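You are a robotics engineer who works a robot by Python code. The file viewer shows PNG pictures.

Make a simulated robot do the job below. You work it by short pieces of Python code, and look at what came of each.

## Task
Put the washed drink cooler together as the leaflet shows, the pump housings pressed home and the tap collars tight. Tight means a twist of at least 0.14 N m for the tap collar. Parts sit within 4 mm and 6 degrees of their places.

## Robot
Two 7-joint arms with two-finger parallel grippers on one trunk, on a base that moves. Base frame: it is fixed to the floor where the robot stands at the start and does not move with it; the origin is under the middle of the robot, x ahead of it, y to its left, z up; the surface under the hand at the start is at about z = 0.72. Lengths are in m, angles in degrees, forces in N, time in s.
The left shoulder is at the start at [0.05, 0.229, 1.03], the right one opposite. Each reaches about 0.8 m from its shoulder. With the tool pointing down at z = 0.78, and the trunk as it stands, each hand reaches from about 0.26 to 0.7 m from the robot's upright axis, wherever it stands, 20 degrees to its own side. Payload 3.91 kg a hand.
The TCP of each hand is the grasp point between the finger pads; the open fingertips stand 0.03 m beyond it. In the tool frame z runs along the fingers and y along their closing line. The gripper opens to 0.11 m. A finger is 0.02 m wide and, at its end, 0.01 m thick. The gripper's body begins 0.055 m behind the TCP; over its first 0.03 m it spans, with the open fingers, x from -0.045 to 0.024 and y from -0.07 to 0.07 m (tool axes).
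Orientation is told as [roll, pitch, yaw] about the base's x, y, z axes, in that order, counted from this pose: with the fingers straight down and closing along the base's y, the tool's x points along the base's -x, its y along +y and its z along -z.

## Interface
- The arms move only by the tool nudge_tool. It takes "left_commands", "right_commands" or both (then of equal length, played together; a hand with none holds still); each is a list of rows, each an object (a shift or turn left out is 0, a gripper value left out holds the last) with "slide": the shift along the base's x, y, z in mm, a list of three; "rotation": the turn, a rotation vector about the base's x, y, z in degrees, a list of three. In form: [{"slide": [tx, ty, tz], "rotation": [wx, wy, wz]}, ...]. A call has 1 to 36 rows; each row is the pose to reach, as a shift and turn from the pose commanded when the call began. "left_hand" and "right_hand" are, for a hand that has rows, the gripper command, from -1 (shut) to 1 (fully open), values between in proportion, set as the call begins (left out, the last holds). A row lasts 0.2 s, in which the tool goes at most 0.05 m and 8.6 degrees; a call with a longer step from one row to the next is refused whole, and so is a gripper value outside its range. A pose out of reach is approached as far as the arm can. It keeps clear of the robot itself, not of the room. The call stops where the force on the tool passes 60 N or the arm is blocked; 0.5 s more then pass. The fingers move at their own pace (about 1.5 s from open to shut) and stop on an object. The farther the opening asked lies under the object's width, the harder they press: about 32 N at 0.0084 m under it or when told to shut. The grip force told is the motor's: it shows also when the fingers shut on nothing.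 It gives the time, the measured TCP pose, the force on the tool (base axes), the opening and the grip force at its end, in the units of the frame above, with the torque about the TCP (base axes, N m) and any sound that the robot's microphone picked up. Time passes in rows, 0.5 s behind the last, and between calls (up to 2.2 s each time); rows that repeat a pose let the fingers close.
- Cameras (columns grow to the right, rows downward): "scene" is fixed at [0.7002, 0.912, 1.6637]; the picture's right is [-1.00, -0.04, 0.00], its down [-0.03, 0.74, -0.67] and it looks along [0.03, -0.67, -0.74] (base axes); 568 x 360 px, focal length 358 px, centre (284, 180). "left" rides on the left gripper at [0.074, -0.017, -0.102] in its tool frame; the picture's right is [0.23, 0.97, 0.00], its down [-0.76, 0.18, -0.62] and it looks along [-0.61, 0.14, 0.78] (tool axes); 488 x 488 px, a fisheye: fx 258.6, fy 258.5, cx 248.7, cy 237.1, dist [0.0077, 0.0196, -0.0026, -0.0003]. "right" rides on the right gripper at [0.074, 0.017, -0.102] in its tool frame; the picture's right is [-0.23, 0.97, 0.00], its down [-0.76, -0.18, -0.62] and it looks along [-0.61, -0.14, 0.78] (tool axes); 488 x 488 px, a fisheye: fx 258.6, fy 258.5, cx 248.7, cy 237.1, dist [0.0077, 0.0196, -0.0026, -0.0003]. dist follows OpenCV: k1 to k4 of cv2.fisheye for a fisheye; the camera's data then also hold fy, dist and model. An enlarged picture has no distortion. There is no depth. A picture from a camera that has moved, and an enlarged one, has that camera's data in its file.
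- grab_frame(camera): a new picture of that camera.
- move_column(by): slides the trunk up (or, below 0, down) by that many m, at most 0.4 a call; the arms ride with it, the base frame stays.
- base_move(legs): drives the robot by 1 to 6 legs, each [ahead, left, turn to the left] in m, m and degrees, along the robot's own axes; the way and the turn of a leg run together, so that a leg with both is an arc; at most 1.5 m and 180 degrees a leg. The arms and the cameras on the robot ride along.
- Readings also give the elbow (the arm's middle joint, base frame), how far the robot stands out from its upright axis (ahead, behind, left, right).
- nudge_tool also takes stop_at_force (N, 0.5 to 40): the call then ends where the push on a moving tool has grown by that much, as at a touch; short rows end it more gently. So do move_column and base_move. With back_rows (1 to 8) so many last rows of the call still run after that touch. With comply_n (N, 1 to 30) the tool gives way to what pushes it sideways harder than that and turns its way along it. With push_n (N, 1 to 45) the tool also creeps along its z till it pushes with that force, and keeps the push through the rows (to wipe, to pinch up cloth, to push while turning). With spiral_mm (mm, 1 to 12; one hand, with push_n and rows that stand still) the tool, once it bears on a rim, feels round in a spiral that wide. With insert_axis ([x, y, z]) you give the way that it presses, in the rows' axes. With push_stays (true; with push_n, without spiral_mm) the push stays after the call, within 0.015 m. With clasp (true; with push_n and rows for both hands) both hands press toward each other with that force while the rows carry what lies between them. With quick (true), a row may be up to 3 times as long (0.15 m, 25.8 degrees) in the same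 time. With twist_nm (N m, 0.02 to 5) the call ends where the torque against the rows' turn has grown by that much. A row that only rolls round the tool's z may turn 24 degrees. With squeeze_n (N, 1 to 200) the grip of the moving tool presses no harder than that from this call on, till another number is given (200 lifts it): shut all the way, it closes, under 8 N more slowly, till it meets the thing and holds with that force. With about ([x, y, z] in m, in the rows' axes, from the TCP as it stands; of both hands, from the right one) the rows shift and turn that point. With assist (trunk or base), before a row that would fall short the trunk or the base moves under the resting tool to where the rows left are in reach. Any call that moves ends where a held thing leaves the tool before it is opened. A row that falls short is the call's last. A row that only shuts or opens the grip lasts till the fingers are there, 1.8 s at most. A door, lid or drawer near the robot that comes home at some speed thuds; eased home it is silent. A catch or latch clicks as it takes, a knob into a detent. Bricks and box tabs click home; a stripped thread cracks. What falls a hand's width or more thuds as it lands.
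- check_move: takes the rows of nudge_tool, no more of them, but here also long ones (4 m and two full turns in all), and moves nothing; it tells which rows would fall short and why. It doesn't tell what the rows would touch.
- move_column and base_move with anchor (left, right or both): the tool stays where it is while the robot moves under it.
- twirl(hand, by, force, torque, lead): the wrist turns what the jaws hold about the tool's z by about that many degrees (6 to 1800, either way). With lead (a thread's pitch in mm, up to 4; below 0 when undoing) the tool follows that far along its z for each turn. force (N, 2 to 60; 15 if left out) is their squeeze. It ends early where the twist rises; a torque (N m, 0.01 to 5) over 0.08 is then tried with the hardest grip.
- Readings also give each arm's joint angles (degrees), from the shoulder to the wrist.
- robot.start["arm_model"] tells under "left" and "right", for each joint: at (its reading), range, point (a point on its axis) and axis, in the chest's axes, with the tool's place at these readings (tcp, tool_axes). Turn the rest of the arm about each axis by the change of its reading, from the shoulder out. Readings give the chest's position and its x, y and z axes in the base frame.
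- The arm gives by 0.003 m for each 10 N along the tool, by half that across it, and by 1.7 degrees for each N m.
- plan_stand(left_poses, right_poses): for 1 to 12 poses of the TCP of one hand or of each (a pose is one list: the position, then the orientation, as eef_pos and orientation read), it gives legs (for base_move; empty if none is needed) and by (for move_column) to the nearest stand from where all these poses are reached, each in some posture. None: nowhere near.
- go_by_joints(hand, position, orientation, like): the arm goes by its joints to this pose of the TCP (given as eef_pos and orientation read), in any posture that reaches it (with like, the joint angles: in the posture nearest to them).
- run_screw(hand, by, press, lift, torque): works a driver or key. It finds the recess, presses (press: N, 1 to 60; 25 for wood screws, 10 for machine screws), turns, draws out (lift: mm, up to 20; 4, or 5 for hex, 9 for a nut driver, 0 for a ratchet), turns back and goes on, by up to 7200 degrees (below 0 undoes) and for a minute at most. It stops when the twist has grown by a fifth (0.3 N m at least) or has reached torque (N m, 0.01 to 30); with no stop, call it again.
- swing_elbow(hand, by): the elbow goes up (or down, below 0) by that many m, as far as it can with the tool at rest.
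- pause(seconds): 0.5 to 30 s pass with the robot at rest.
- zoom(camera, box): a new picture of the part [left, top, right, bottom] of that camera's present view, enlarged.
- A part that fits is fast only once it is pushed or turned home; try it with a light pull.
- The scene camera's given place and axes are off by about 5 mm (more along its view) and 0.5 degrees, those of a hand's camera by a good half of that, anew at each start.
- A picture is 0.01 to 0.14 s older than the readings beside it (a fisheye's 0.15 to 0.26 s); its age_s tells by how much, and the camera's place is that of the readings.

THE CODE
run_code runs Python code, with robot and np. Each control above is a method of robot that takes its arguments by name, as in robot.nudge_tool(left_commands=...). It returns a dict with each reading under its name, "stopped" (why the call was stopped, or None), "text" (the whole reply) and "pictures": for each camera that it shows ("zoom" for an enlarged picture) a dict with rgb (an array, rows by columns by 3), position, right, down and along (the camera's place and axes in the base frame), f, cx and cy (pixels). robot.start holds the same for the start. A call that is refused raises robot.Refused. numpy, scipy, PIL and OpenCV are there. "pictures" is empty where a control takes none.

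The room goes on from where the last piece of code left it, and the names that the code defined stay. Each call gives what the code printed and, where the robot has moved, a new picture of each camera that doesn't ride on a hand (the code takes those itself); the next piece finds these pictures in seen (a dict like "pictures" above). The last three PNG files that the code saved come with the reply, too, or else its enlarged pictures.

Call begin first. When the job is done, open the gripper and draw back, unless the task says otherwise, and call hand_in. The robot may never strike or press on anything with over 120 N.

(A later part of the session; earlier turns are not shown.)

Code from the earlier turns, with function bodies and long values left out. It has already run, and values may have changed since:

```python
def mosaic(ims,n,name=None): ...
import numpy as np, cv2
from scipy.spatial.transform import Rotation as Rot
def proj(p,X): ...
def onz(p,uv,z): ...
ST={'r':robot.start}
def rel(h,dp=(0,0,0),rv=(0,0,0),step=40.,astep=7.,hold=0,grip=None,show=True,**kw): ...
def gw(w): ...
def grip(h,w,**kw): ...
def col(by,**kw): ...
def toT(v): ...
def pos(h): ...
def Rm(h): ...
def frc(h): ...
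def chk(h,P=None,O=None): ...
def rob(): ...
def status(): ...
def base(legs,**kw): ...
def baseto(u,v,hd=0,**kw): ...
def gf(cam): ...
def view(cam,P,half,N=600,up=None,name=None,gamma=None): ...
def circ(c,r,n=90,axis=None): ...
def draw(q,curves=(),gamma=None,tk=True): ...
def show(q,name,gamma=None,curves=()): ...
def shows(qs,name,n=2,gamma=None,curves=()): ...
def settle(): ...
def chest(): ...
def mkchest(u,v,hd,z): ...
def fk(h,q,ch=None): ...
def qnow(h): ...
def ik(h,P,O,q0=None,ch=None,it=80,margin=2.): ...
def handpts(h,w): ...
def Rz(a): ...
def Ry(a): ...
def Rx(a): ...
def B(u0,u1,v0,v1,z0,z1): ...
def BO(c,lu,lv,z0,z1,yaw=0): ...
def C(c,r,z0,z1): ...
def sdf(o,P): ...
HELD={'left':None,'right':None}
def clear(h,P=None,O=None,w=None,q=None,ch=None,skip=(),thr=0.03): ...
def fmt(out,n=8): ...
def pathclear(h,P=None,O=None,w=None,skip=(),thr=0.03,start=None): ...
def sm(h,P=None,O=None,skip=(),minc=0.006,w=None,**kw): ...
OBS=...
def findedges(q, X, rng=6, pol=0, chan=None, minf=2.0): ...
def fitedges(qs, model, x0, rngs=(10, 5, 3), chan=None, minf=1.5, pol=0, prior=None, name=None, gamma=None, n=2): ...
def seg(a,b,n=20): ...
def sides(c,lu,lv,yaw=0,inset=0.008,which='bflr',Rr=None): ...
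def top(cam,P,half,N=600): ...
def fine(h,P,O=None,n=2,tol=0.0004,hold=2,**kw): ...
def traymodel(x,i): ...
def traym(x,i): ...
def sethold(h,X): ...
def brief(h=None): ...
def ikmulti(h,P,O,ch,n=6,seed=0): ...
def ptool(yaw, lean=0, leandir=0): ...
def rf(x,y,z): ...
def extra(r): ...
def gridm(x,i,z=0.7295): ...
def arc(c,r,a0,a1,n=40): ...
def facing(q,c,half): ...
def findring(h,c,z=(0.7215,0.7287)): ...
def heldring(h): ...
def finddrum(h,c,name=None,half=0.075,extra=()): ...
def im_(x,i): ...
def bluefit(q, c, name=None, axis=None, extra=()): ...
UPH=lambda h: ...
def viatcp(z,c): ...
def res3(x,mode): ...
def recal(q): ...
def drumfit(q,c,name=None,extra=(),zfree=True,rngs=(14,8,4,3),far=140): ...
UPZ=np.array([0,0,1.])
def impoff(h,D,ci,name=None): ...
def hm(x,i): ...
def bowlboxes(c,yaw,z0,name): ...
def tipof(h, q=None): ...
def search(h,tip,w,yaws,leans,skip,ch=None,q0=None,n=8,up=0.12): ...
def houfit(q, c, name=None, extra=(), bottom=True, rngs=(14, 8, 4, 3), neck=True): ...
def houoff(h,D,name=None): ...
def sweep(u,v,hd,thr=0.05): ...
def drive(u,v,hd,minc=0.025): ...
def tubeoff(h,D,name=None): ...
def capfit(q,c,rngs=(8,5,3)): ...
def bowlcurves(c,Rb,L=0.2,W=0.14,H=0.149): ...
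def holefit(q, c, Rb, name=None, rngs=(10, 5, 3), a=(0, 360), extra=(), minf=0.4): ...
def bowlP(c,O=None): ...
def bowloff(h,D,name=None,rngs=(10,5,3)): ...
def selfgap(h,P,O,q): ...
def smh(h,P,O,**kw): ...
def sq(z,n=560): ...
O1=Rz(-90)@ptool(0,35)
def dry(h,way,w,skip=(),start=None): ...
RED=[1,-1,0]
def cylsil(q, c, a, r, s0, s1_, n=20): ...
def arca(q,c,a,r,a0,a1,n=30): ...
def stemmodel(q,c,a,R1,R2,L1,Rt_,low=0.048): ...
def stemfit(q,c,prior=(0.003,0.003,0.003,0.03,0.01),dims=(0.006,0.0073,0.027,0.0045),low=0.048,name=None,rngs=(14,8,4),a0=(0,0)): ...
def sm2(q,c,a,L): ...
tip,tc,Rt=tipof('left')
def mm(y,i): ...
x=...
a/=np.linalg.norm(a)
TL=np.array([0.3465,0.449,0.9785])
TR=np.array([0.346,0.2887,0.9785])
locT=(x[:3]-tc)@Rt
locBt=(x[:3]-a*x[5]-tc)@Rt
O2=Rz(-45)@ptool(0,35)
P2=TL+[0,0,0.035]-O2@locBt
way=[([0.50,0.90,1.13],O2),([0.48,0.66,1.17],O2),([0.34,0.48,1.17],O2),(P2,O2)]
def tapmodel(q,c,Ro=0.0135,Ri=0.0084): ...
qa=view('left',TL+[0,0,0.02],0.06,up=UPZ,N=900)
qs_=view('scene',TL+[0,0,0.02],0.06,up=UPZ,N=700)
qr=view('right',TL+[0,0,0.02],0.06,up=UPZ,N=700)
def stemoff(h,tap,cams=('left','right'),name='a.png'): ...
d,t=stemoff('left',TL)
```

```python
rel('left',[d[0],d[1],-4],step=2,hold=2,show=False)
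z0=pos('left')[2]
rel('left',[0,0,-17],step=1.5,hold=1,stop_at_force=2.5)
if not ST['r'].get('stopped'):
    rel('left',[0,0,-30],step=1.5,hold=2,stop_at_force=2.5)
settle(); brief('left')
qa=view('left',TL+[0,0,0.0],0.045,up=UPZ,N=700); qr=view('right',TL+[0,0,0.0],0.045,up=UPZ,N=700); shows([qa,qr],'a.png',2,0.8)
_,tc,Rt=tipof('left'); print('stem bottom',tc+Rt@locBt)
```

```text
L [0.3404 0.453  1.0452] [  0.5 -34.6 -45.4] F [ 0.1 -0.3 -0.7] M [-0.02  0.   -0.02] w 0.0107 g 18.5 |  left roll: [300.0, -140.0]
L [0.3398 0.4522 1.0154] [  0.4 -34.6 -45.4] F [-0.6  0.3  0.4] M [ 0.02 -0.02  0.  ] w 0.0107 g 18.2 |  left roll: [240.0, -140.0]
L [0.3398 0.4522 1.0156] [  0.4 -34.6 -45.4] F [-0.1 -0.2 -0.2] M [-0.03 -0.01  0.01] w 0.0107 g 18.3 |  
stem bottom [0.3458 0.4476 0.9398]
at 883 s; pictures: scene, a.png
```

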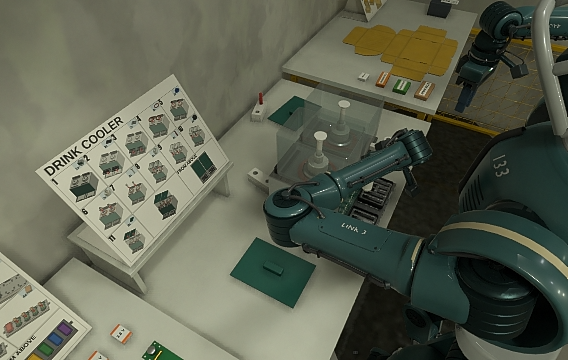

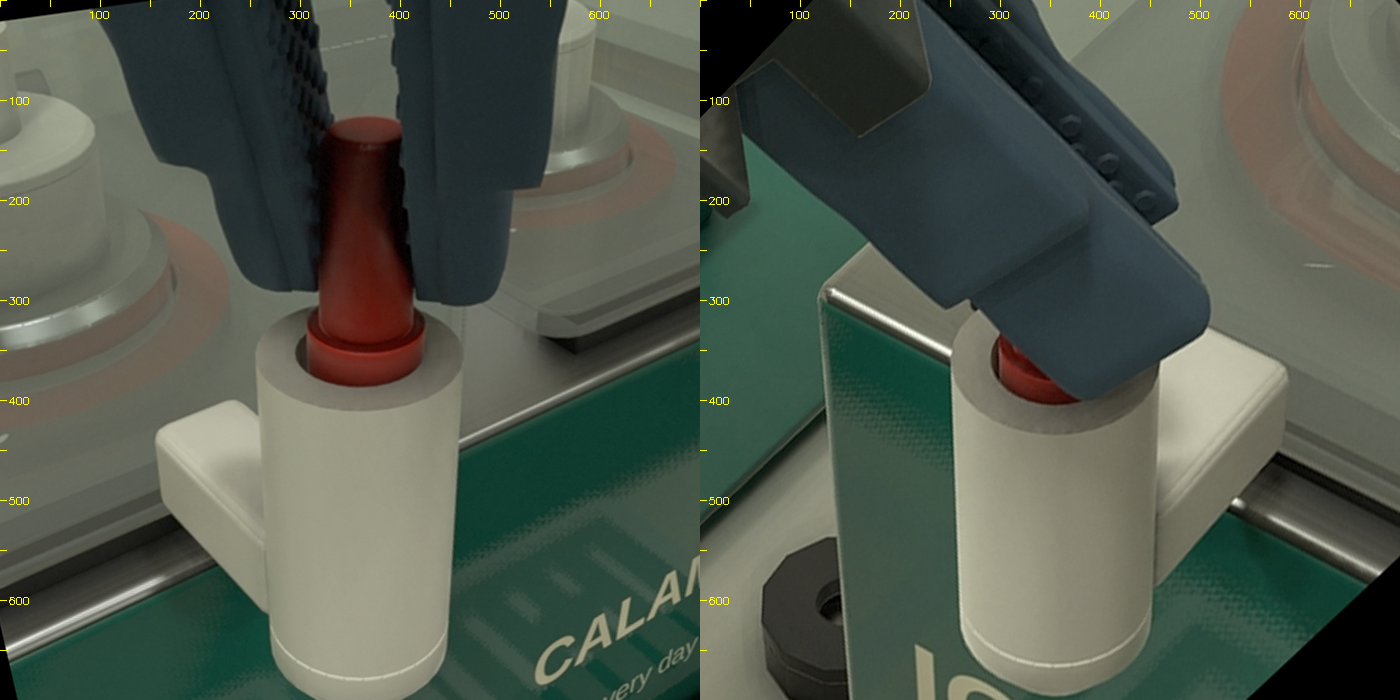

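```python
rel('left',[0,0,-9],step=0.7,hold=2,stop_at_force=2.0)
settle(); brief('left')
_,tc,Rt=tipof('left'); print('stem bottom',tc+Rt@locBt,'top',tc+Rt@locT)
qa=view('left',TL+[0,0,0.0],0.045,up=UPZ,N=600); qr=view('right',TL+[0,0,0.0],0.045,up=UPZ,N=600)
if frc('left')[2]>1.2: rel('left',[0,0,0.8],hold=1)
grip('left',0.022)
settle()
qa2=view('left',TL+[0,0,0.0],0.045,up=UPZ,N=600); qr2=view('right',TL+[0,0,0.0],0.045,up=UPZ,N=600); shows([qa,qr,qa2,qr2],'a.png',2,0.8)
```

```text
L [0.3409 0.4535 1.0083] [  0.4 -34.6 -45.4] F [-0.   0.1  0.5] M [0.   0.02 0.02] w 0.0107 g 18.0 | STOP stopped in row 12 (left hand): touch left roll: [240.0, -140.0]
L [0.3409 0.4535 1.0083] [  0.4 -34.6 -45.4] F [-0.2  0.7  0.4] M [-0.01 -0.02  0.03] w 0.0107 g 18.4 |  
stem bottom [0.3457 0.4474 0.9329] top [0.3456 0.4469 1.0015]
L [0.3409 0.4535 1.0083] [  0.4 -34.6 -45.4] F [ 0.  -0.8  0. ] M [-0.01  0.    0.01] w 0.0219 g 0.0 |  left roll: [240.0, -140.0]
at 888 s; pictures: scene, a.png
```

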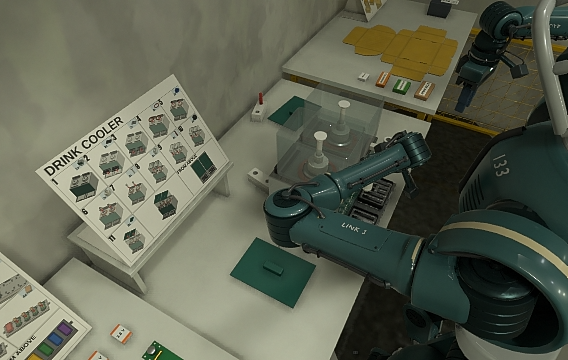

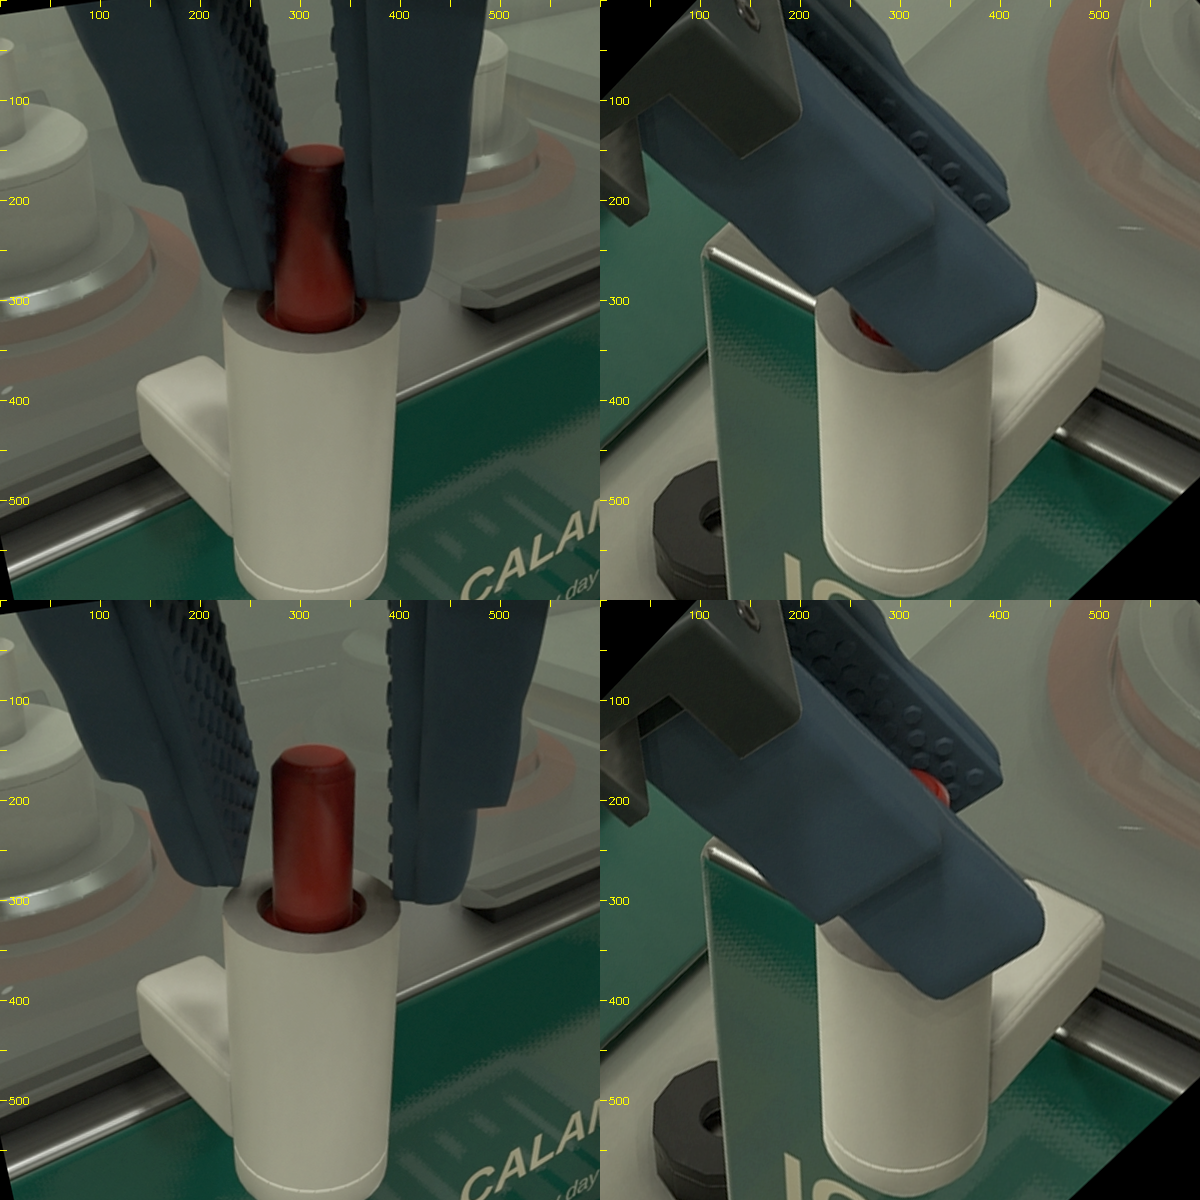

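```python
HELD['left']=None
rel('left',[0,0,35],step=6,hold=1,stop_at_force=4)
OBS['stemL']=C(TL,0.0065,0.97,1.0015)
sm('left',[0.32,0.48,1.16],O2,step=25)
p=gf('scene')
print(onz(p,np.array([[440,118.],[480,128],[520,138]]),0.0))
s2=np.array([0.933,0.050,0.8085])
for k in ['stand2','stem2','lidR','wall']: print(k,OBS[k][1],OBS[k][2])
for (bu,bv,hd) in [(0.01,0.03,-72),(0.01,0.0,-72),(0.01,0.05,-60)]:
  for cz in (1.19,1.236):
    ch=mkchest(bu,bv,hd,cz)
    for yaw,lean in ((0,30),(0,35),(0,40),(15,35),(25,40)):
        O=Rz(yaw)@ptool(0,lean); P=s2-[0,0,0.0075]-0.02*O[:,2]
        q,e=ik('left',P,O,[85,60,-90,60,120,-40,20],ch,it=200)
        print(bu,bv,hd,cz,yaw,lean,np.round(q),round(e,4),fmt(clear('left',P,O,0.03,q,ch,skip=('stem2',),thr=0.05),3))
```

```text
L [0.3398 0.4525 1.0444] [  0.4 -34.6 -45.4] F [ 0.5 -0.5  0.4] M [-0.    0.01  0.03] w 0.0219 g 0.1 |  left roll: [300.0, -140.0]
   near: fing-bowlLf 24, fing-stemL 26
L [0.3194 0.4803 1.1587] [  0.2 -35.  -45.2] F [-0.7  0.5 -0.5] M [-0.   -0.01 -0.01] w 0.0219 g 0.1 |  left roll: [260.0, -100.0]
[[ 0.2139 -1.3149  0.    ]
 [-0.0668 -1.3324  0.    ]
 [-0.3315 -1.349   0.    ]]
stand2 [0.9251 0.079  0.7385] [0.05   0.02   0.0185]
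stem2 [0.9332 0.0504 0.7805] 0.007
lidR [0.795  0.     0.7245] [0.073  0.103  0.0045]
wall [1.092 0.25  1.25 ] [0.108 1.75  1.25 ]
0.01 0.03 -72 1.19 0 30 [  45.   67. -116.    8.  155.  -36.    3.] 0.0084 fing-stand2 30, fing-wall 37, body-wall 49
0.01 0.03 -72 1.19 0 35 [  47.   70. -115.   17.  147.  -26.    9.] 0.0001 fing-stand2 30, fing-wall 37
0.01 0.03 -72 1.19 0 40 [  51.   75. -116.   30.  127.  -16.   27.] 0.0001 fing-stand2 30, fing-wall 37
0.01 0.03 -72 1.19 15 35 [  47.   64. -113.    8.  130.  -34.   35.] 0.0026 fing-stand2 30, fing-wall 31
0.01 0.03 -72 1.19 25 40 [  49.   62. -115.    8.  114.  -35.   58.] 0.003 fing-wall 28, fing-stand2 30
0.01 0.03 -72 1.236 0 30 [  38.   64. -112.    8.  158.  -31.    3.] 0.0243 fing-stand2 30, fing-wall 37, body-wall 49
0.01 0.03 -72 1.236 0 35 [  36.   63. -106.    8.  152.  -25.    4.] 0.0151 fing-stand2 30, fing-wall 37
0.01 0.03 -72 1.236 0 40 [ 33.  62. -93.   8. 139. -20.   8.] 0.0073 fing-stand2 30, fing-wall 37
0.01 0.03 -72 1.236 15 35 [  41.   61. -113.    8.  133.  -29.   37.] 0.0194 fing-stand2 30, fing-wall 31
0.01 0.03 -72 1.236 25 40 [  43.   59. -117.    8.  117.  -31.   63.] 0.0205 fing-wall 28, fing-stand2 30
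0.01 0.0 -72 1.19 0 30 [  40.   69. -114.    8.  162.  -36.   -2.] 0.0089 fing-stand2 30, fing-wall 37, body-wall 49
0.01 0.0 -72 1.19 0 35 [  43.   72. -117.   16.  160.  -27.    0.] 0.0002 fing-stand2 30, fing-wall 37
0.01 0.0 -72 1.19 0 40 [  46.   77. -114.   29.  141.  -15.   15.] 0.0001 fing-stand2 30, fing-wall 37
0.01 0.0 -72 1.19 15 35 [  43.   66. -114.    8.  139.  -33.   29.] 0.0017 fing-stand2 30, fing-wall 31
0.01 0.0 -72 1.19 25 40 [  45.   64. -116.    8.  120.  -33.   54.] 0.001 fing-wall 28, fing-stand2 30
0.01 0.0 -72 1.236 0 30 [  34.   66. -107.    8.  161.  -31.   -2.] 0.0248 fing-stand2 30, fing-wall 37, body-wall 49
0.01 0.0 -72 1.236 0 35 [  31.   65. -104.    8.  160.  -25.   -2.] 0.0156 fing-stand2 30, fing-wall 37
0.01 0.0 -72 1.236 0 40 [ 27.  64. -85.   8. 143. -20.   0.] 0.0078 fing-stand2 30, fing-wall 37
0.01 0.0 -72 1.236 15 35 [  37.   63. -113.    8.  141.  -28.   32.] 0.0186 fing-stand2 30, fing-wall 31
0.01 0.0 -72 1.236 25 40 [  39.   61. -117.    8.  123.  -29.   59.] 0.0186 fing-wall 28, fing-stand2 30
0.01 0.05 -60 1.19 0 30 [  61.   53. -106.    8.  119.  -37.   15.] 0.0208 fing-stand2 30, fing-wall 37, body-wall 49
0.01 0.05 -60 1.19 0 35 [  60.   52. -105.    8.  116.  -32.   18.] 0.0107 fing-stand2 30, fing-wall 37
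0.01 0.05 -60 1.19 0 40 [  58.   52. -103.    8.  111.  -27.   22.] 0.0018 fing-stand2 30, fing-wall 37
0.01 0.05 -60 1.19 15 35 [  62.   50. -112.    8.  106.  -37.   45.] 0.0181 fing-stand2 30, fing-wall 31
0.01 0.05 -60 1.19 25 40 [  62.   47. -116.    8.   95.  -39.   66.] 0.0209 fing-wall 28, fing-stand2 30
0.01 0.05 -60 1.236 0 30 [  56.   51. -108.    8.  124.  -32.   16.] 0.0365 fing-stand2 30, fing-wall 37, body-wall 49
0.01 0.05 -60 1.236 0 35 [  54.   50. -107.    8.  120.  -27.   20.] 0.0274 fing-stand2 30, fing-wall 37
0.01 0.05 -60 1.236 0 40 [  53.   50. -106.    8.  115.  -22.   25.] 0.0198 fing-stand2 30, fing-wall 37
0.01 0.05 -60 1.236 15 35 [  57.   48. -115.    8.  109.  -32.   48.] 0.0345 fing-stand2 30, fing-wall 31
0.01 0.05 -60 1.236 25 40 [  57.   46. -119.    8.   97.  -35.   70.] 0.0379 fing-wall 28, fing-stand2 30
at 892 s; pictures: scene
```

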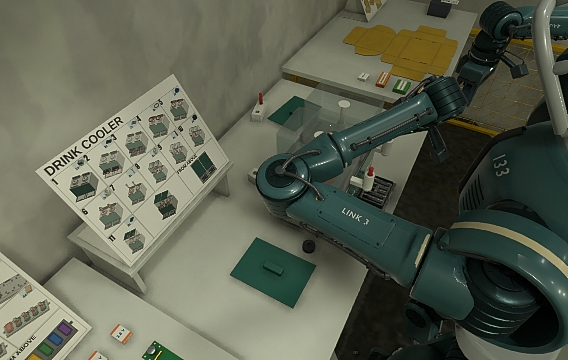

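```python
O3=Rz(5)@ptool(0,40)
drive(-0.005,0.04,-15)
status()
way=[([0.50,-0.02,1.17],Rz(-20)@ptool(0,38)),([0.76,0.05,1.10],O3)]
st_=dry('left',way,0.022)
q=st_[2]
for hd in (-25,-35,-45,-55,-65,-72):
    ch=mkchest(-0.005,0.04,hd,1.24); q,e=ik('left',way[-1][0],O3,q,ch); print(hd,np.round(q),round(e,4),np.round(fk('left',q,ch)[2][3],2),fmt(clear('left',way[-1][0],O3,0.03,q,ch,thr=0.08),3))
```

```text
robot [ -0.0091   0.0405 -15.1   ] None []
L [ 0.3126 -0.0994  1.1571] [  0.3 -35.  -45.4] F [ 0.8  0.9 -0.8] M [-0.04  0.    0.01] w 0.0219 g 0.1 |  
R [ 0.1894 -0.3222  1.1505] [ -0.2   0.  -15.4] F [-0.5  0.3  0.3] M [-0.02  0.01  0.  ] w 0.025 g 0.0 |  
robot [ -0.0091   0.0405 -15.1   ] chest z 1.2436 travel [-0.463, 0.04] t 897.0
left q [87.5, 11.4, -73.1, 126.0, 62.4, -99.2, 77.3] elbow [0.4091 0.2132 1.2359]
right q [-21.4, 101.5, 40.7, 136.4, -68.9, 95.1, -126.3] elbow [-0.0527 -0.4923  1.3068]
[ 0.5  -0.02  1.17] q [ 87.  29. -72. 111.  56. -95.  70.] err 0.0000 elbow [0.41 0.31 1.23] | clear
[0.76 0.05 1.1 ] q [ 85.  15. -76.  45.  47. -70.  53.] err 0.0000 elbow [0.41 0.23 1.22] | clear
-25 [ 83.  36. -75.  65.  46. -76.  60.] 0.0001 [0.44 0.27 1.21] elbow-bowlRr 79, elbow-bowlRf 79
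-35 [ 80.  54. -74.  79.  47. -79.  65.] 0.0 [0.47 0.28 1.21] clear
-45 [ 77.  72. -73.  89.  49. -79.  68.] 0.0 [0.48 0.29 1.22] clear
-55 [ 74.  90. -73.  96.  53. -76.  71.] 0.0 [0.48 0.29 1.24] clear
-65 [ 72. 108. -76. 101.  57. -70.  72.] 0.0 [0.47 0.28 1.27] clear
-72 [ 71. 120. -80. 103.  59. -65.  72.] 0.0001 [0.45 0.27 1.29] clear
at 897 s; pictures: scene
```

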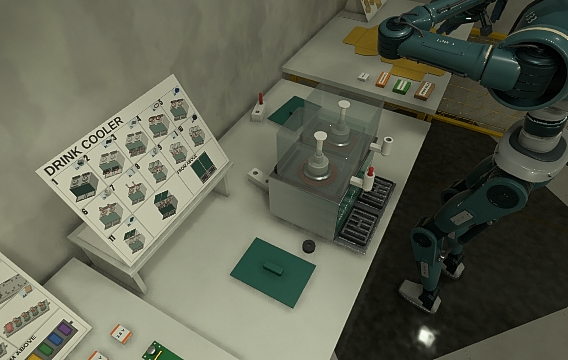

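```python
sm('left',*way[0],step=30); sm('left',[0.76,0.04,1.12],O3,step=30,grip=gw(0.03))
base([[0,0,-28]],anchor='left'); status()
if ST['r']['left_elbow'][2]>1.17:
    base([[0,0,-72-rob()[2]]],anchor='left'); status()
settle()
qa=view('left',s2-[0,0,0.03],0.08,up=UPZ,N=800); show(qa,'a.png',0.8,[circ(s2,0.006),circ(s2-[0,0,0.0515],0.009)])
```

```text
L [ 0.5012 -0.0196  1.1719] [ -0.1 -38.1 -19.9] F [ 0.2 -0.1  0. ] M [ 0.02 -0.05  0.01] w 0.0219 g 0.1 |  left roll: [250.0, -120.0]
L [0.7593 0.0405 1.1206] [ -0.3 -39.7   5. ] F [ 0.5 -0.3 -0.4] M [ 0.02 -0.    0.05] w 0.0297 g 0.1 |  left roll: [230.0, -130.0]
robot [ -0.0065   0.0371 -42.8   ] None []
L [0.7602 0.0417 1.1206] [  0.3 -40.    4.6] F [ 0.7 -0.1 -0.5] M [0.03 0.   0.04] w 0.0297 g 0.0 |  
R [-0.0058 -0.3724  1.1494] [ -0.2   0.1 -43.3] F [-0.5 -0.8  0.9] M [0.01 0.   0.01] w 0.025 g 0.0 |  
robot [ -0.0065   0.0371 -42.8   ] chest z 1.2492 travel [-0.469, 0.034] t 905.8
left q [77.4, 65.9, -69.7, 85.3, 47.7, -81.5, 65.8] elbow [0.4773 0.2812 1.222 ]
right q [-21.9, 101.1, 40.2, 136.9, -69.9, 94.5, -126.2] elbow [-0.2992 -0.4077  1.3093]
robot [ -0.0059   0.0423 -72.5   ] None []
L [0.7591 0.0387 1.1204] [  0.1 -40.1   4.3] F [ 0.4  0.5 -0.7] M [-0.01  0.    0.  ] w 0.0297 g 0.1 |  
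R [-0.2086 -0.3209  1.15  ] [ -0.2   0.  -72.6] F [0.3 0.4 0.2] M [-0.03  0.03  0.01] w 0.025 g 0.0 |  
robot [ -0.0059   0.0423 -72.5   ] chest z 1.2493 travel [-0.469, 0.034] t 910.6
left q [70.6, 118.8, -77.6, 102.5, 60.2, -66.6, 71.0] elbow [0.457  0.2688 1.2965]
right q [-21.9, 101.2, 40.2, 136.9, -69.9, 94.5, -126.2] elbow [-0.483 -0.208  1.311]
at 911 s; pictures: scene, a.png
```

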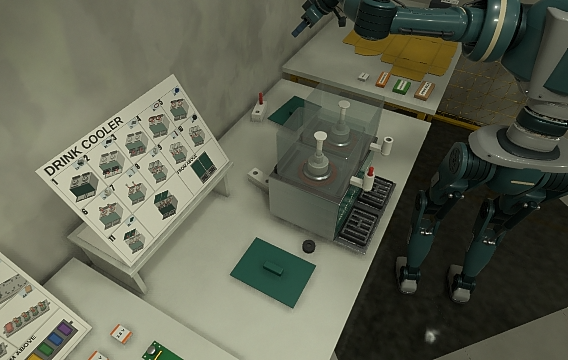

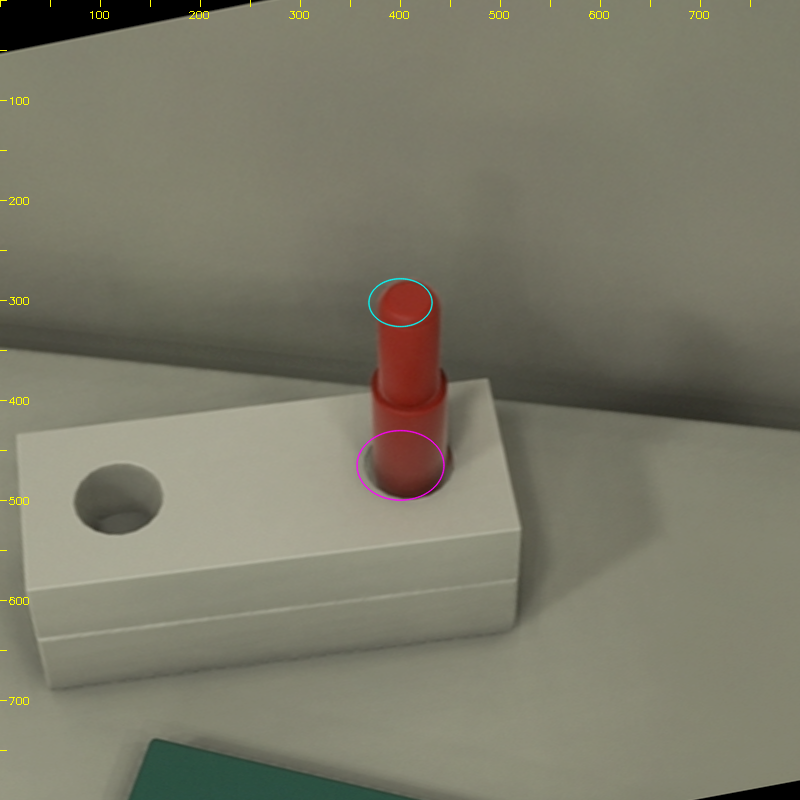

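```python
s2=np.array([0.933,0.0483,0.8085])
col(-0.062); baseto(0.009,0.03,rob()[2]); status()
P3=s2-[0,0,0.0075]-0.02*O3[:,2]
way=[([0.80,0.035,1.0],O3),(P3-0.11*O3[:,2],O3),(P3-0.045*O3[:,2],O3),(P3,O3)]
dry('left',way,0.03,skip=('stem2',))
for P,O in way[:2]:
    sm('left',P,O,step=15,stop_at_force=6); print('elbow',toT(ST['r']['left_elbow']),qnow('left'),fmt(clear('left',q=qnow('left'),thr=0.07),4))
    if ST['r'].get('stopped'): break
chk('left',P3,O3)
```

```text
robot [  0.0075   0.0322 -72.2   ] None []
L [0.7758 0.0267 1.0581] [  0.2 -39.9   4.2] F [-0.6  0.1  0.1] M [ 0.01 -0.   -0.02] w 0.0297 g 0.0 |  
R [-0.1944 -0.3334  1.0882] [ -0.2   0.1 -72.6] F [ 0.4  0.3 -0.5] M [0.   0.   0.04] w 0.025 g 0.1 |  
robot [  0.0075   0.0322 -72.2   ] chest z 1.1889 travel [-0.408, 0.095] t 913.6
left q [71.0, 118.8, -78.0, 102.5, 60.0, -66.6, 71.0] elbow [0.4706 0.2574 1.2335]
right q [-22.5, 100.9, 40.6, 137.0, -70.2, 94.5, -126.2] elbow [-0.4685 -0.215   1.2477]
[0.8   0.035 1.   ] q [ 70. 115. -88.  96.  57. -57.  75.] err 0.0000 elbow [0.49 0.24 1.23] | clear
[0.85  0.041 0.901] q [  68.  102. -103.   76.   56.  -39.   80.] err 0.0000 elbow [0.52 0.19 1.2 ] | clear
[0.891 0.045 0.851] q [  63.   89. -112.   54.   72.  -26.   73.] err 0.0001 elbow [0.54 0.13 1.17] | clear
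[0.92  0.047 0.816] q [  49.   75. -110.   29.  111.  -20.   43.] err 0.0001 elbow [0.54 0.07 1.12] | fing-stand2 30, fing-wall 35
L [0.7985 0.0344 1.0006] [  0.  -40.1   4.8] F [ 0.5 -0.5 -0.2] M [ 0.01 -0.02  0.01] w 0.0297 g 0.0 |  left roll: [360.0, -110.0]
elbow [0.4857 0.2426 1.2297] [ 69.5 115.1 -87.2  95.9  56.7 -56.6  75. ] clear
L [0.8491 0.0415 0.9001] [  0.1 -40.    5.3] F [ 0.1  0.8 -0.1] M [ 0.02 -0.01  0.  ] w 0.0297 g 0.1 |  left roll: [260.0, -100.0]
elbow [0.5248 0.1839 1.2034] [  65.5  101.4 -101.3   75.1   56.9  -38.3   80.6] elbow-bowlRr 67
left check: every row is in reach
at 922 s; pictures: scene
```

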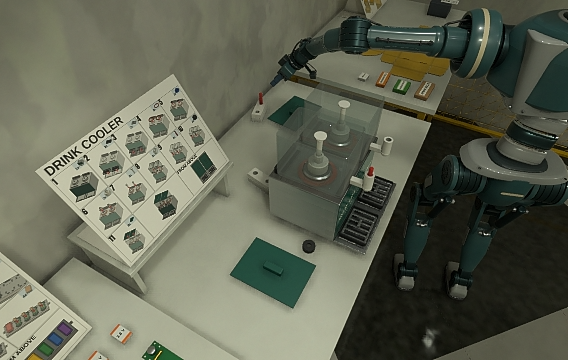

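```python
sm('left',P3-0.045*O3[:,2],O3,step=8,stop_at_force=4,skip=('stem2',))
print('elbow',toT(ST['r']['left_elbow']),qnow('left'),fmt(clear('left',q=qnow('left'),thr=0.07),4))
settle()
def stemin(h,s,name='a.png'):
    q=view(h,s-[0,0,0.03],0.05,up=UPZ,N=700)
    def m(y,i):
        c=y[:3]; hole=np.array([y[5],y[6],0.757])
        return stemmodel(q,c,[y[3],y[4],1],0.006,0.0075,0.0262,0.0044,low=0.044)+[arca(q,hole,UPZ,0.0092,-110,110,40)]
    x=fitedges([q],lambda y,i:m(np.r_[y,s[:2]],0)[:-1],np.r_[s,0,0],rngs=(20,10,4),chan=RED,minf=0.5,prior=(0.004,0.004,0.0008,0.01,0.01))
    show(q,name,0.8,m(np.r_[x,x[:2]],0)); return x
x=stemin('left',s2); tip,tc,Rt=tipof('left'); print(tc)
```

```text
L [0.8932 0.0453 0.8499] [  0.2 -40.    4.8] F [-0.1 -0.6 -0.1] M [-0.   -0.02  0.  ] w 0.0297 g 0.0 |  left roll: [240.0, -100.0]
elbow [0.541  0.127  1.1702] [  59.9   88.6 -108.    53.4   72.9  -25.5   71.7] fing-stem2 24, fing-wall 62, fing-stand2 64, elbow-bowlRr 66
fit [0.9347 0.0499 0.8084 0.006  0.0037] n 131 med px 0.25
[0.8921 0.0449 0.8509]
at 926 s; pictures: scene, a.png
```

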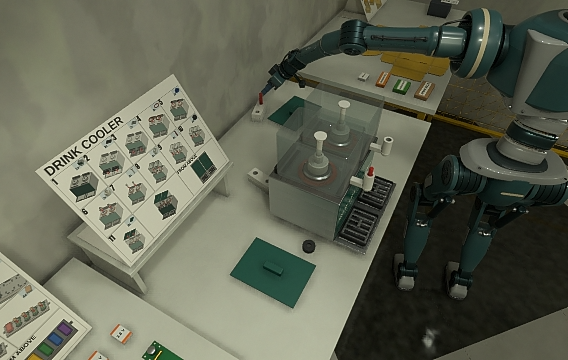

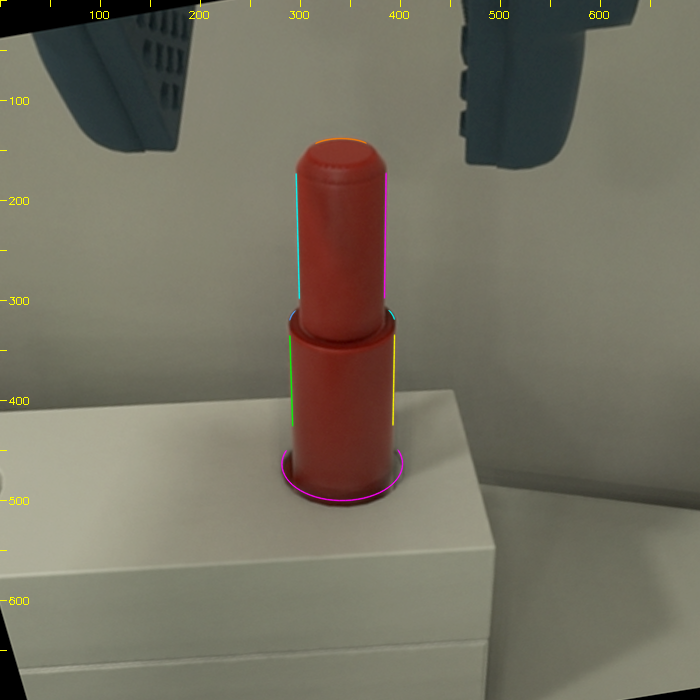

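```python
st=x[:3].copy()
tgt=st-[0,0,0.0062]-0.02*O3[:,2]; d=(tgt-tc)*1000; rv=Rot.from_matrix(O3@Rt.T).as_rotvec(degrees=True); print(d,rv)
rel('left',d,rv,step=5,hold=2,stop_at_force=3)
settle(); x=stemin('left',st); tip,tc,Rt=tipof('left'); print('top in tool',(x[:3]-tc)@Rt,'grip pt - top',(tc+0.02*Rt[:,2]-x[:3])*1000)
```

```text
[ 29.7379   3.8578 -33.4411] [-0.1027  0.025   0.0941]
L [0.9218 0.0487 0.8177] [  0.1 -40.    4.8] F [0.4 0.1 0.1] M [-0.02 -0.04  0.02] w 0.0297 g 0.1 |  left roll: [210.0, -150.0]
fit [0.9372 0.0502 0.8088 0.0812 0.0198] n 131 med px 0.49
top in tool [-0.006   0.0001  0.0176] grip pt - top [-3.0181 -0.3294 -5.7153]
at 929 s; pictures: scene, a.png
```

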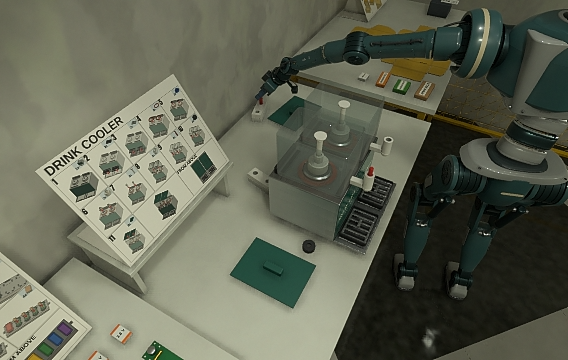

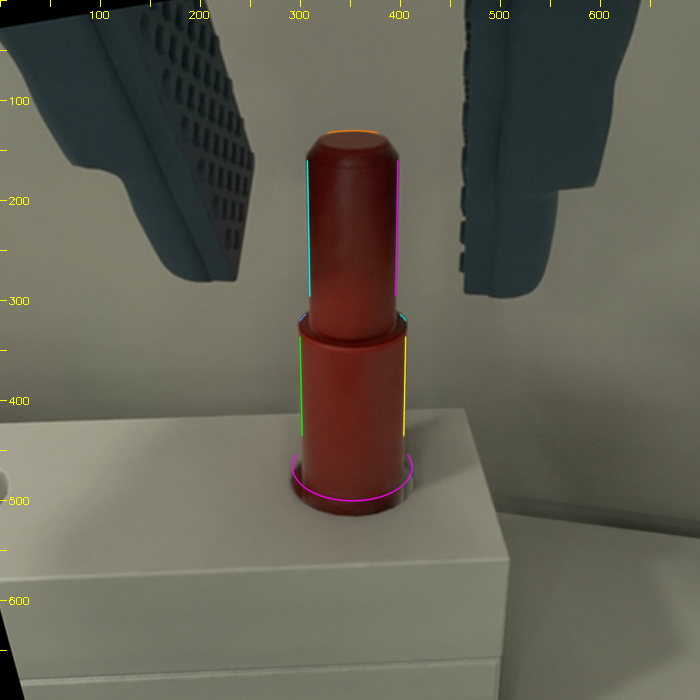

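```python
grip('left',0.016)
grip('left',0.0,squeeze_n=20)
settle()
qe=view('left',st-[0,0,0.03],0.05,up=UPZ,N=700)
rel('left',[0,0,10],step=2,hold=2,stop_at_force=3)
if not ST['r'].get('stopped'):
    rel('left',[0,0,22],step=3,hold=2,stop_at_force=3)
settle()
qf=view('left',st-[0,0,0.015],0.06,up=UPZ,N=700)
shows([qe,qf],'a.png',2,0.8)
```

```text
L [0.9219 0.0485 0.8177] [  0.1 -40.    4.8] F [-0.2 -0.1 -0.3] M [ 0.   -0.01 -0.02] w 0.0154 g 0.0 |  left roll: [210.0, -150.0]
L [0.9219 0.0485 0.8177] [  0.1 -40.    4.8] F [-0.4 -0.8 -0.4] M [-0.02 -0.03  0.  ] w 0.0109 g 19.3 |  left roll: [210.0, -150.0]
L [0.9225 0.0473 0.8266] [  0.2 -40.    4.8] F [ 0.6 -0.1 -0.1] M [0.   0.   0.02] w 0.0109 g 18.8 |  left roll: [210.0, -130.0]
L [0.9215 0.0494 0.8489] [ -0. -40.   5.] F [ 0.3  0.6 -0.3] M [ 0.01 -0.03 -0.02] w 0.0108 g 18.8 |  left roll: [220.0, -120.0]
at 935 s; pictures: scene, a.png
```

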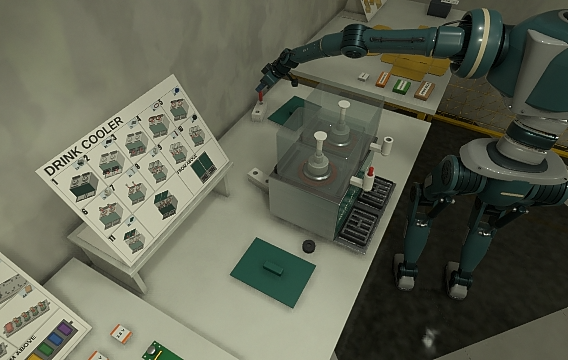

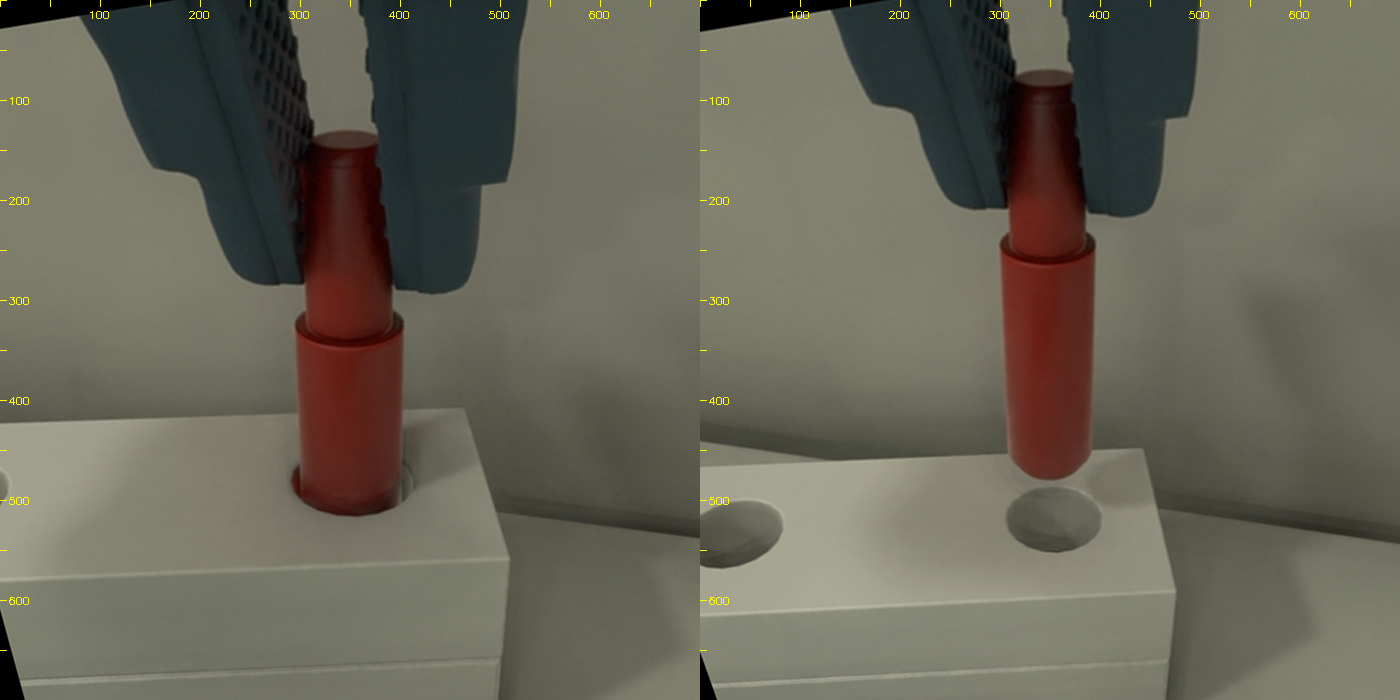

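```python
tip,tc,Rt=tipof('left')
xx=fitedges([qf],lambda y,i:sm2(qf,y[:3],[0,0,1],0.0686),st+[0,0,0.032],rngs=(20,10,4),chan=RED,minf=0.5,prior=(0.003,0.003,0.003))
locT=(xx-tc)@Rt; locBt=(xx-[0,0,0.0686]-tc)@Rt; print(locT,locBt)
sethold('left',np.vstack([circ(pos('left')+Rm('left')@(locT+(locBt-locT)*t),0.0075,8) for t in np.linspace(0,1,8)]))
OBS.pop('stem2',None)
sm('left',[0.86,0.04,0.92],O3,step=15,stop_at_force=8)
sm('left',[0.775,0.03,1.08],O3,step=25)
col(0.055); baseto(-0.006,0.035,rob()[2]); status()
base([[0,0,28]],anchor='left'); print(toT(ST['r']['left_elbow']))
if ST['r']['left_elbow'][2]>1.17:
    base([[0,0,-15-rob()[2]]],anchor='left'); status()
```

```text
fit [0.9314 0.0495 0.8411] n 148 med px 0.46
[-0.0024 -0.0003  0.0129] [ 0.0418 -0.0003  0.0655]
   near: held-stand2 25
L [0.8605 0.04   0.9204] [ -0.5 -40.2   5.6] F [-0.5 -0.2  0.3] M [-0.    0.03  0.  ] w 0.0108 g 18.7 |  left roll: [250.0, -100.0]
L [0.7749 0.0306 1.0801] [ -0.1 -40.    4.9] F [-0.1 -0.3 -0.2] M [-0.02  0.    0.  ] w 0.0108 g 18.5 |  left roll: [250.0, -110.0]
robot [ -0.0081   0.0333 -72.1   ] None []
L [0.7617 0.0343 1.1347] [ -0.1 -40.    4.8] F [ 0.2 -0.5  0. ] M [ 0.   -0.01  0.02] w 0.0108 g 19.0 |  
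R [-0.2074 -0.3297  1.1428] [ -0.1   0.  -72.6] F [ 0.6  0.1 -0.6] M [-0.   -0.01 -0.02] w 0.025 g 0.0 |  
robot [ -0.0081   0.0333 -72.1   ] chest z 1.2406 travel [-0.459, 0.044] t 943.9
left q [72.3, 119.3, -74.2, 102.0, 61.8, -70.5, 67.8] elbow [0.4523 0.2616 1.2841]
right q [-22.1, 101.2, 41.0, 136.7, -69.5, 94.9, -126.2] elbow [-0.4858 -0.2141  1.2993]
robot [ -0.0054   0.0348 -44.3   ] None []
[0.4811 0.2717 1.2133]
robot [ -0.007    0.0367 -15.1   ] None []
L [0.7615 0.0303 1.1332] [ -0.2 -40.1   4.9] F [-0.1 -0.3 -0.9] M [-0.   -0.02  0.03] w 0.0108 g 18.4 |  
R [ 0.1881 -0.3339  1.1426] [ -0.2   0.  -15.7] F [-0.   1.   0.4] M [ 0.03 -0.01 -0.02] w 0.025 g 0.0 |  
robot [ -0.007    0.0367 -15.1   ] chest z 1.2448 travel [-0.465, 0.038] t 953.1
left q [85.1, 12.8, -66.9, 43.8, 40.8, -74.2, 49.4] elbow [0.4101 0.2121 1.2232]
right q [-22.7, 100.9, 40.5, 137.0, -70.4, 94.3, -126.1] elbow [-0.0554 -0.5017  1.3051]
at 953 s; pictures: scene
```

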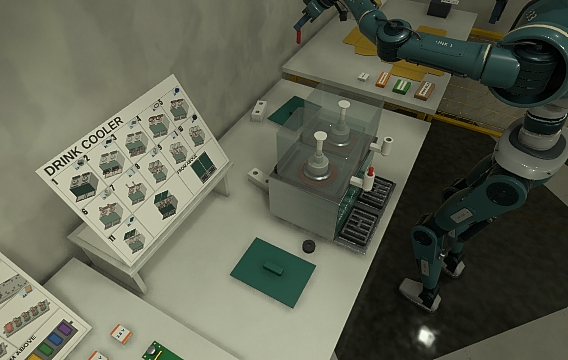

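```python
O4=Rz(-45)@ptool(0,40)
sm('left',[0.50,-0.02,1.17],Rz(-20)@ptool(0,40),step=30)
sm('left',[0.32,-0.11,1.17],O4,step=30)
drive(-0.003,0.455,-15); status()
P4=TR+[0,0,0.035]-O4@locBt
dry('left',[(P4+[0,0,0.05],O4),(P4,O4),(P4-[0,0,0.08],O4)],0.011,skip=('bowlRtap','bowlRarm'))
sm('left',P4+[0,0,0.05],O4,step=20); sm('left',P4,O4,step=15)
rel('left',[0,0,-22],step=6,hold=2,stop_at_force=3)
settle(); d,t=stemoff('left',TR)
```

```text
L [ 0.4999 -0.0207  1.169 ] [  0.1 -40.  -20. ] F [0.4 0.5 0.2] M [0.   0.04 0.  ] w 0.0108 g 18.7 |  left roll: [260.0, -120.0]
L [ 0.3191 -0.1099  1.1712] [ -0.5 -40.2 -44.5] F [ 0.1  0.8 -0.1] M [ 0.02 -0.01 -0.01] w 0.0108 g 18.4 |  left roll: [270.0, -100.0]
robot [ -0.0025   0.4503 -15.1   ] None []
L [0.3254 0.3114 1.1722] [ -0.4 -40.2 -44.3] F [ 0.3 -0.3 -0.7] M [ 0.01 -0.02  0.03] w 0.0108 g 18.6 |  
R [0.1958 0.0879 1.1434] [ -0.2   0.  -15.4] F [-0.4  0.  -0.5] M [0.   0.01 0.01] w 0.025 g 0.1 |  
robot [ -0.0025   0.4503 -15.1   ] chest z 1.2447 travel [-0.465, 0.038] t 961.5
left q [86.6, 12.0, -71.9, 128.3, 57.4, -100.0, 77.9] elbow [0.4145 0.6253 1.2311]
right q [-23.0, 100.8, 40.8, 137.1, -70.6, 94.4, -126.1] elbow [-0.0482 -0.0839  1.304 ]
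[0.339 0.296 1.14 ] q [ 84.  12. -77. 125.  52. -96.  76.] err 0.0000 elbow [0.41 0.63 1.22] | clear
[0.339 0.296 1.09 ] q [ 79.  13. -83. 126.  44. -92.  77.] err 0.0000 elbow [0.41 0.63 1.19] | fing-bowlRf 25
[0.339 0.296 1.01 ] q [ 71.  15. -93. 123.  31. -85.  79.] err 0.0000 elbow [0.4  0.64 1.15] | fing-bowlRf 25, body-bowlRf 25, body-bowlRl 26
L [0.3377 0.2964 1.1395] [ -0.4 -40.1 -44.9] F [-0.3 -0.   0.1] M [ 0.   -0.01  0.  ] w 0.0108 g 19.1 |  left roll: [290.0, -120.0]
   near: fing-bowlRf 25
L [0.3381 0.2965 1.0922] [  0.3 -39.8 -45.3] F [0.8 0.5 0.2] M [ 0.01 -0.    0.  ] w 0.0108 g 18.6 |  left roll: [310.0, -150.0]
L [0.3389 0.2963 1.0693] [  0.3 -39.8 -45.3] F [ 0.1  0.2 -0.4] M [-0.02  0.01 -0.03] w 0.0108 g 18.5 |  left roll: [290.0, -150.0]
fit [0.3452 0.2879 0.0134 0.0083] n 99 med px 0.02
fit [0.0004 0.0024 0.0075] n 80 med px 0.24
fit [0.3446 0.2885 0.0134 0.0083] n 101 med px 0.04
fit [-0.0001  0.0032  0.0075] n 80 med px 0.02
per view mm [1.17 0.06] move [-0.9259 -0.7632] top leans toward (deg) [ 0.0358 -0.1998] bottom z 0.9929888949742575
at 966 s; pictures: scene, a.png
```

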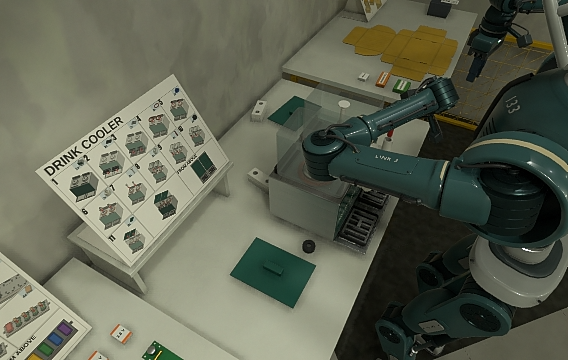

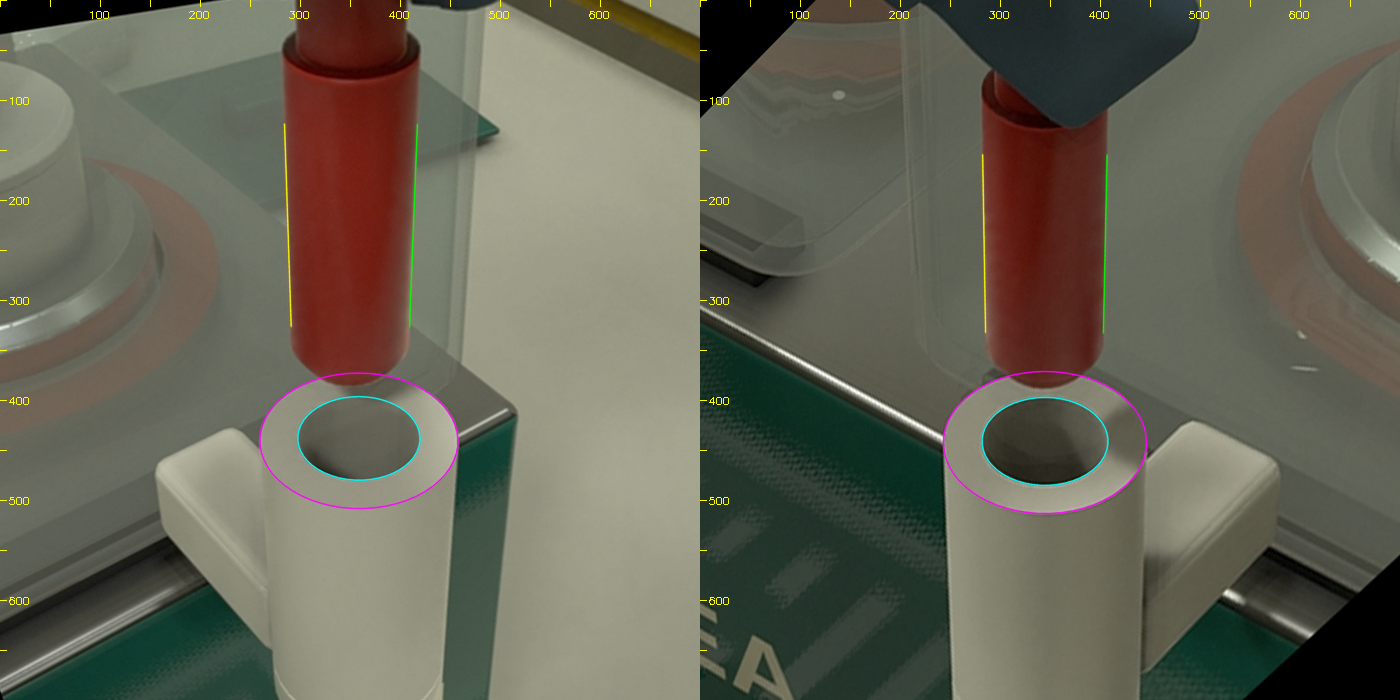

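```python
rel('left',[d[0],d[1],-6],step=2,hold=2,show=False)
rel('left',[0,0,-17],step=1.5,hold=1,stop_at_force=2.5)
if not ST['r'].get('stopped'):
    rel('left',[0,0,-30],step=1.5,hold=2,stop_at_force=2.5)
if not ST['r'].get('stopped'):
    rel('left',[0,0,-10],step=0.7,hold=2,stop_at_force=2.0)
settle(); brief('left'); print(toT(ST['r']['left_elbow']))
qa=view('left',TR+[0,0,0.0],0.045,up=UPZ,N=700); qr=view('right',TR+[0,0,0.0],0.045,up=UPZ,N=700); shows([qa,qr],'a.png',2,0.8)
_,tc,Rt=tipof('left'); print('stem bottom',tc+Rt@locBt,'top',tc+Rt@locT)
```

```text
L [0.3381 0.2938 1.0453] [  0.3 -39.8 -45.3] F [ 0.4  0.2 -0.8] M [-0.01 -0.02 -0.01] w 0.0108 g 18.8 |  left roll: [260.0, -140.0]
L [0.3385 0.2949 1.0151] [  0.3 -39.8 -45.3] F [-0.4 -0.6  0.1] M [ 0.01 -0.04  0.03] w 0.0108 g 19.2 |  left roll: [220.0, -150.0]
L [0.3379 0.2957 1.0101] [  0.3 -39.9 -45.3] F [-0.2 -0.4  0.9] M [-0.04  0.    0.  ] w 0.0108 g 18.6 | STOP stopped in row 13 (left hand): touch left roll: [220.0, -150.0]
L [0.3379 0.2957 1.0101] [  0.3 -39.8 -45.3] F [-0.3  0.1  0.3] M [-0.02  0.04  0.01] w 0.0108 g 18.3 |  
[0.4001 0.6454 1.1445]
stem bottom [0.3451 0.288  0.9333] top [0.3451 0.2876 1.0019]
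at 978 s; pictures: scene, a.png
```

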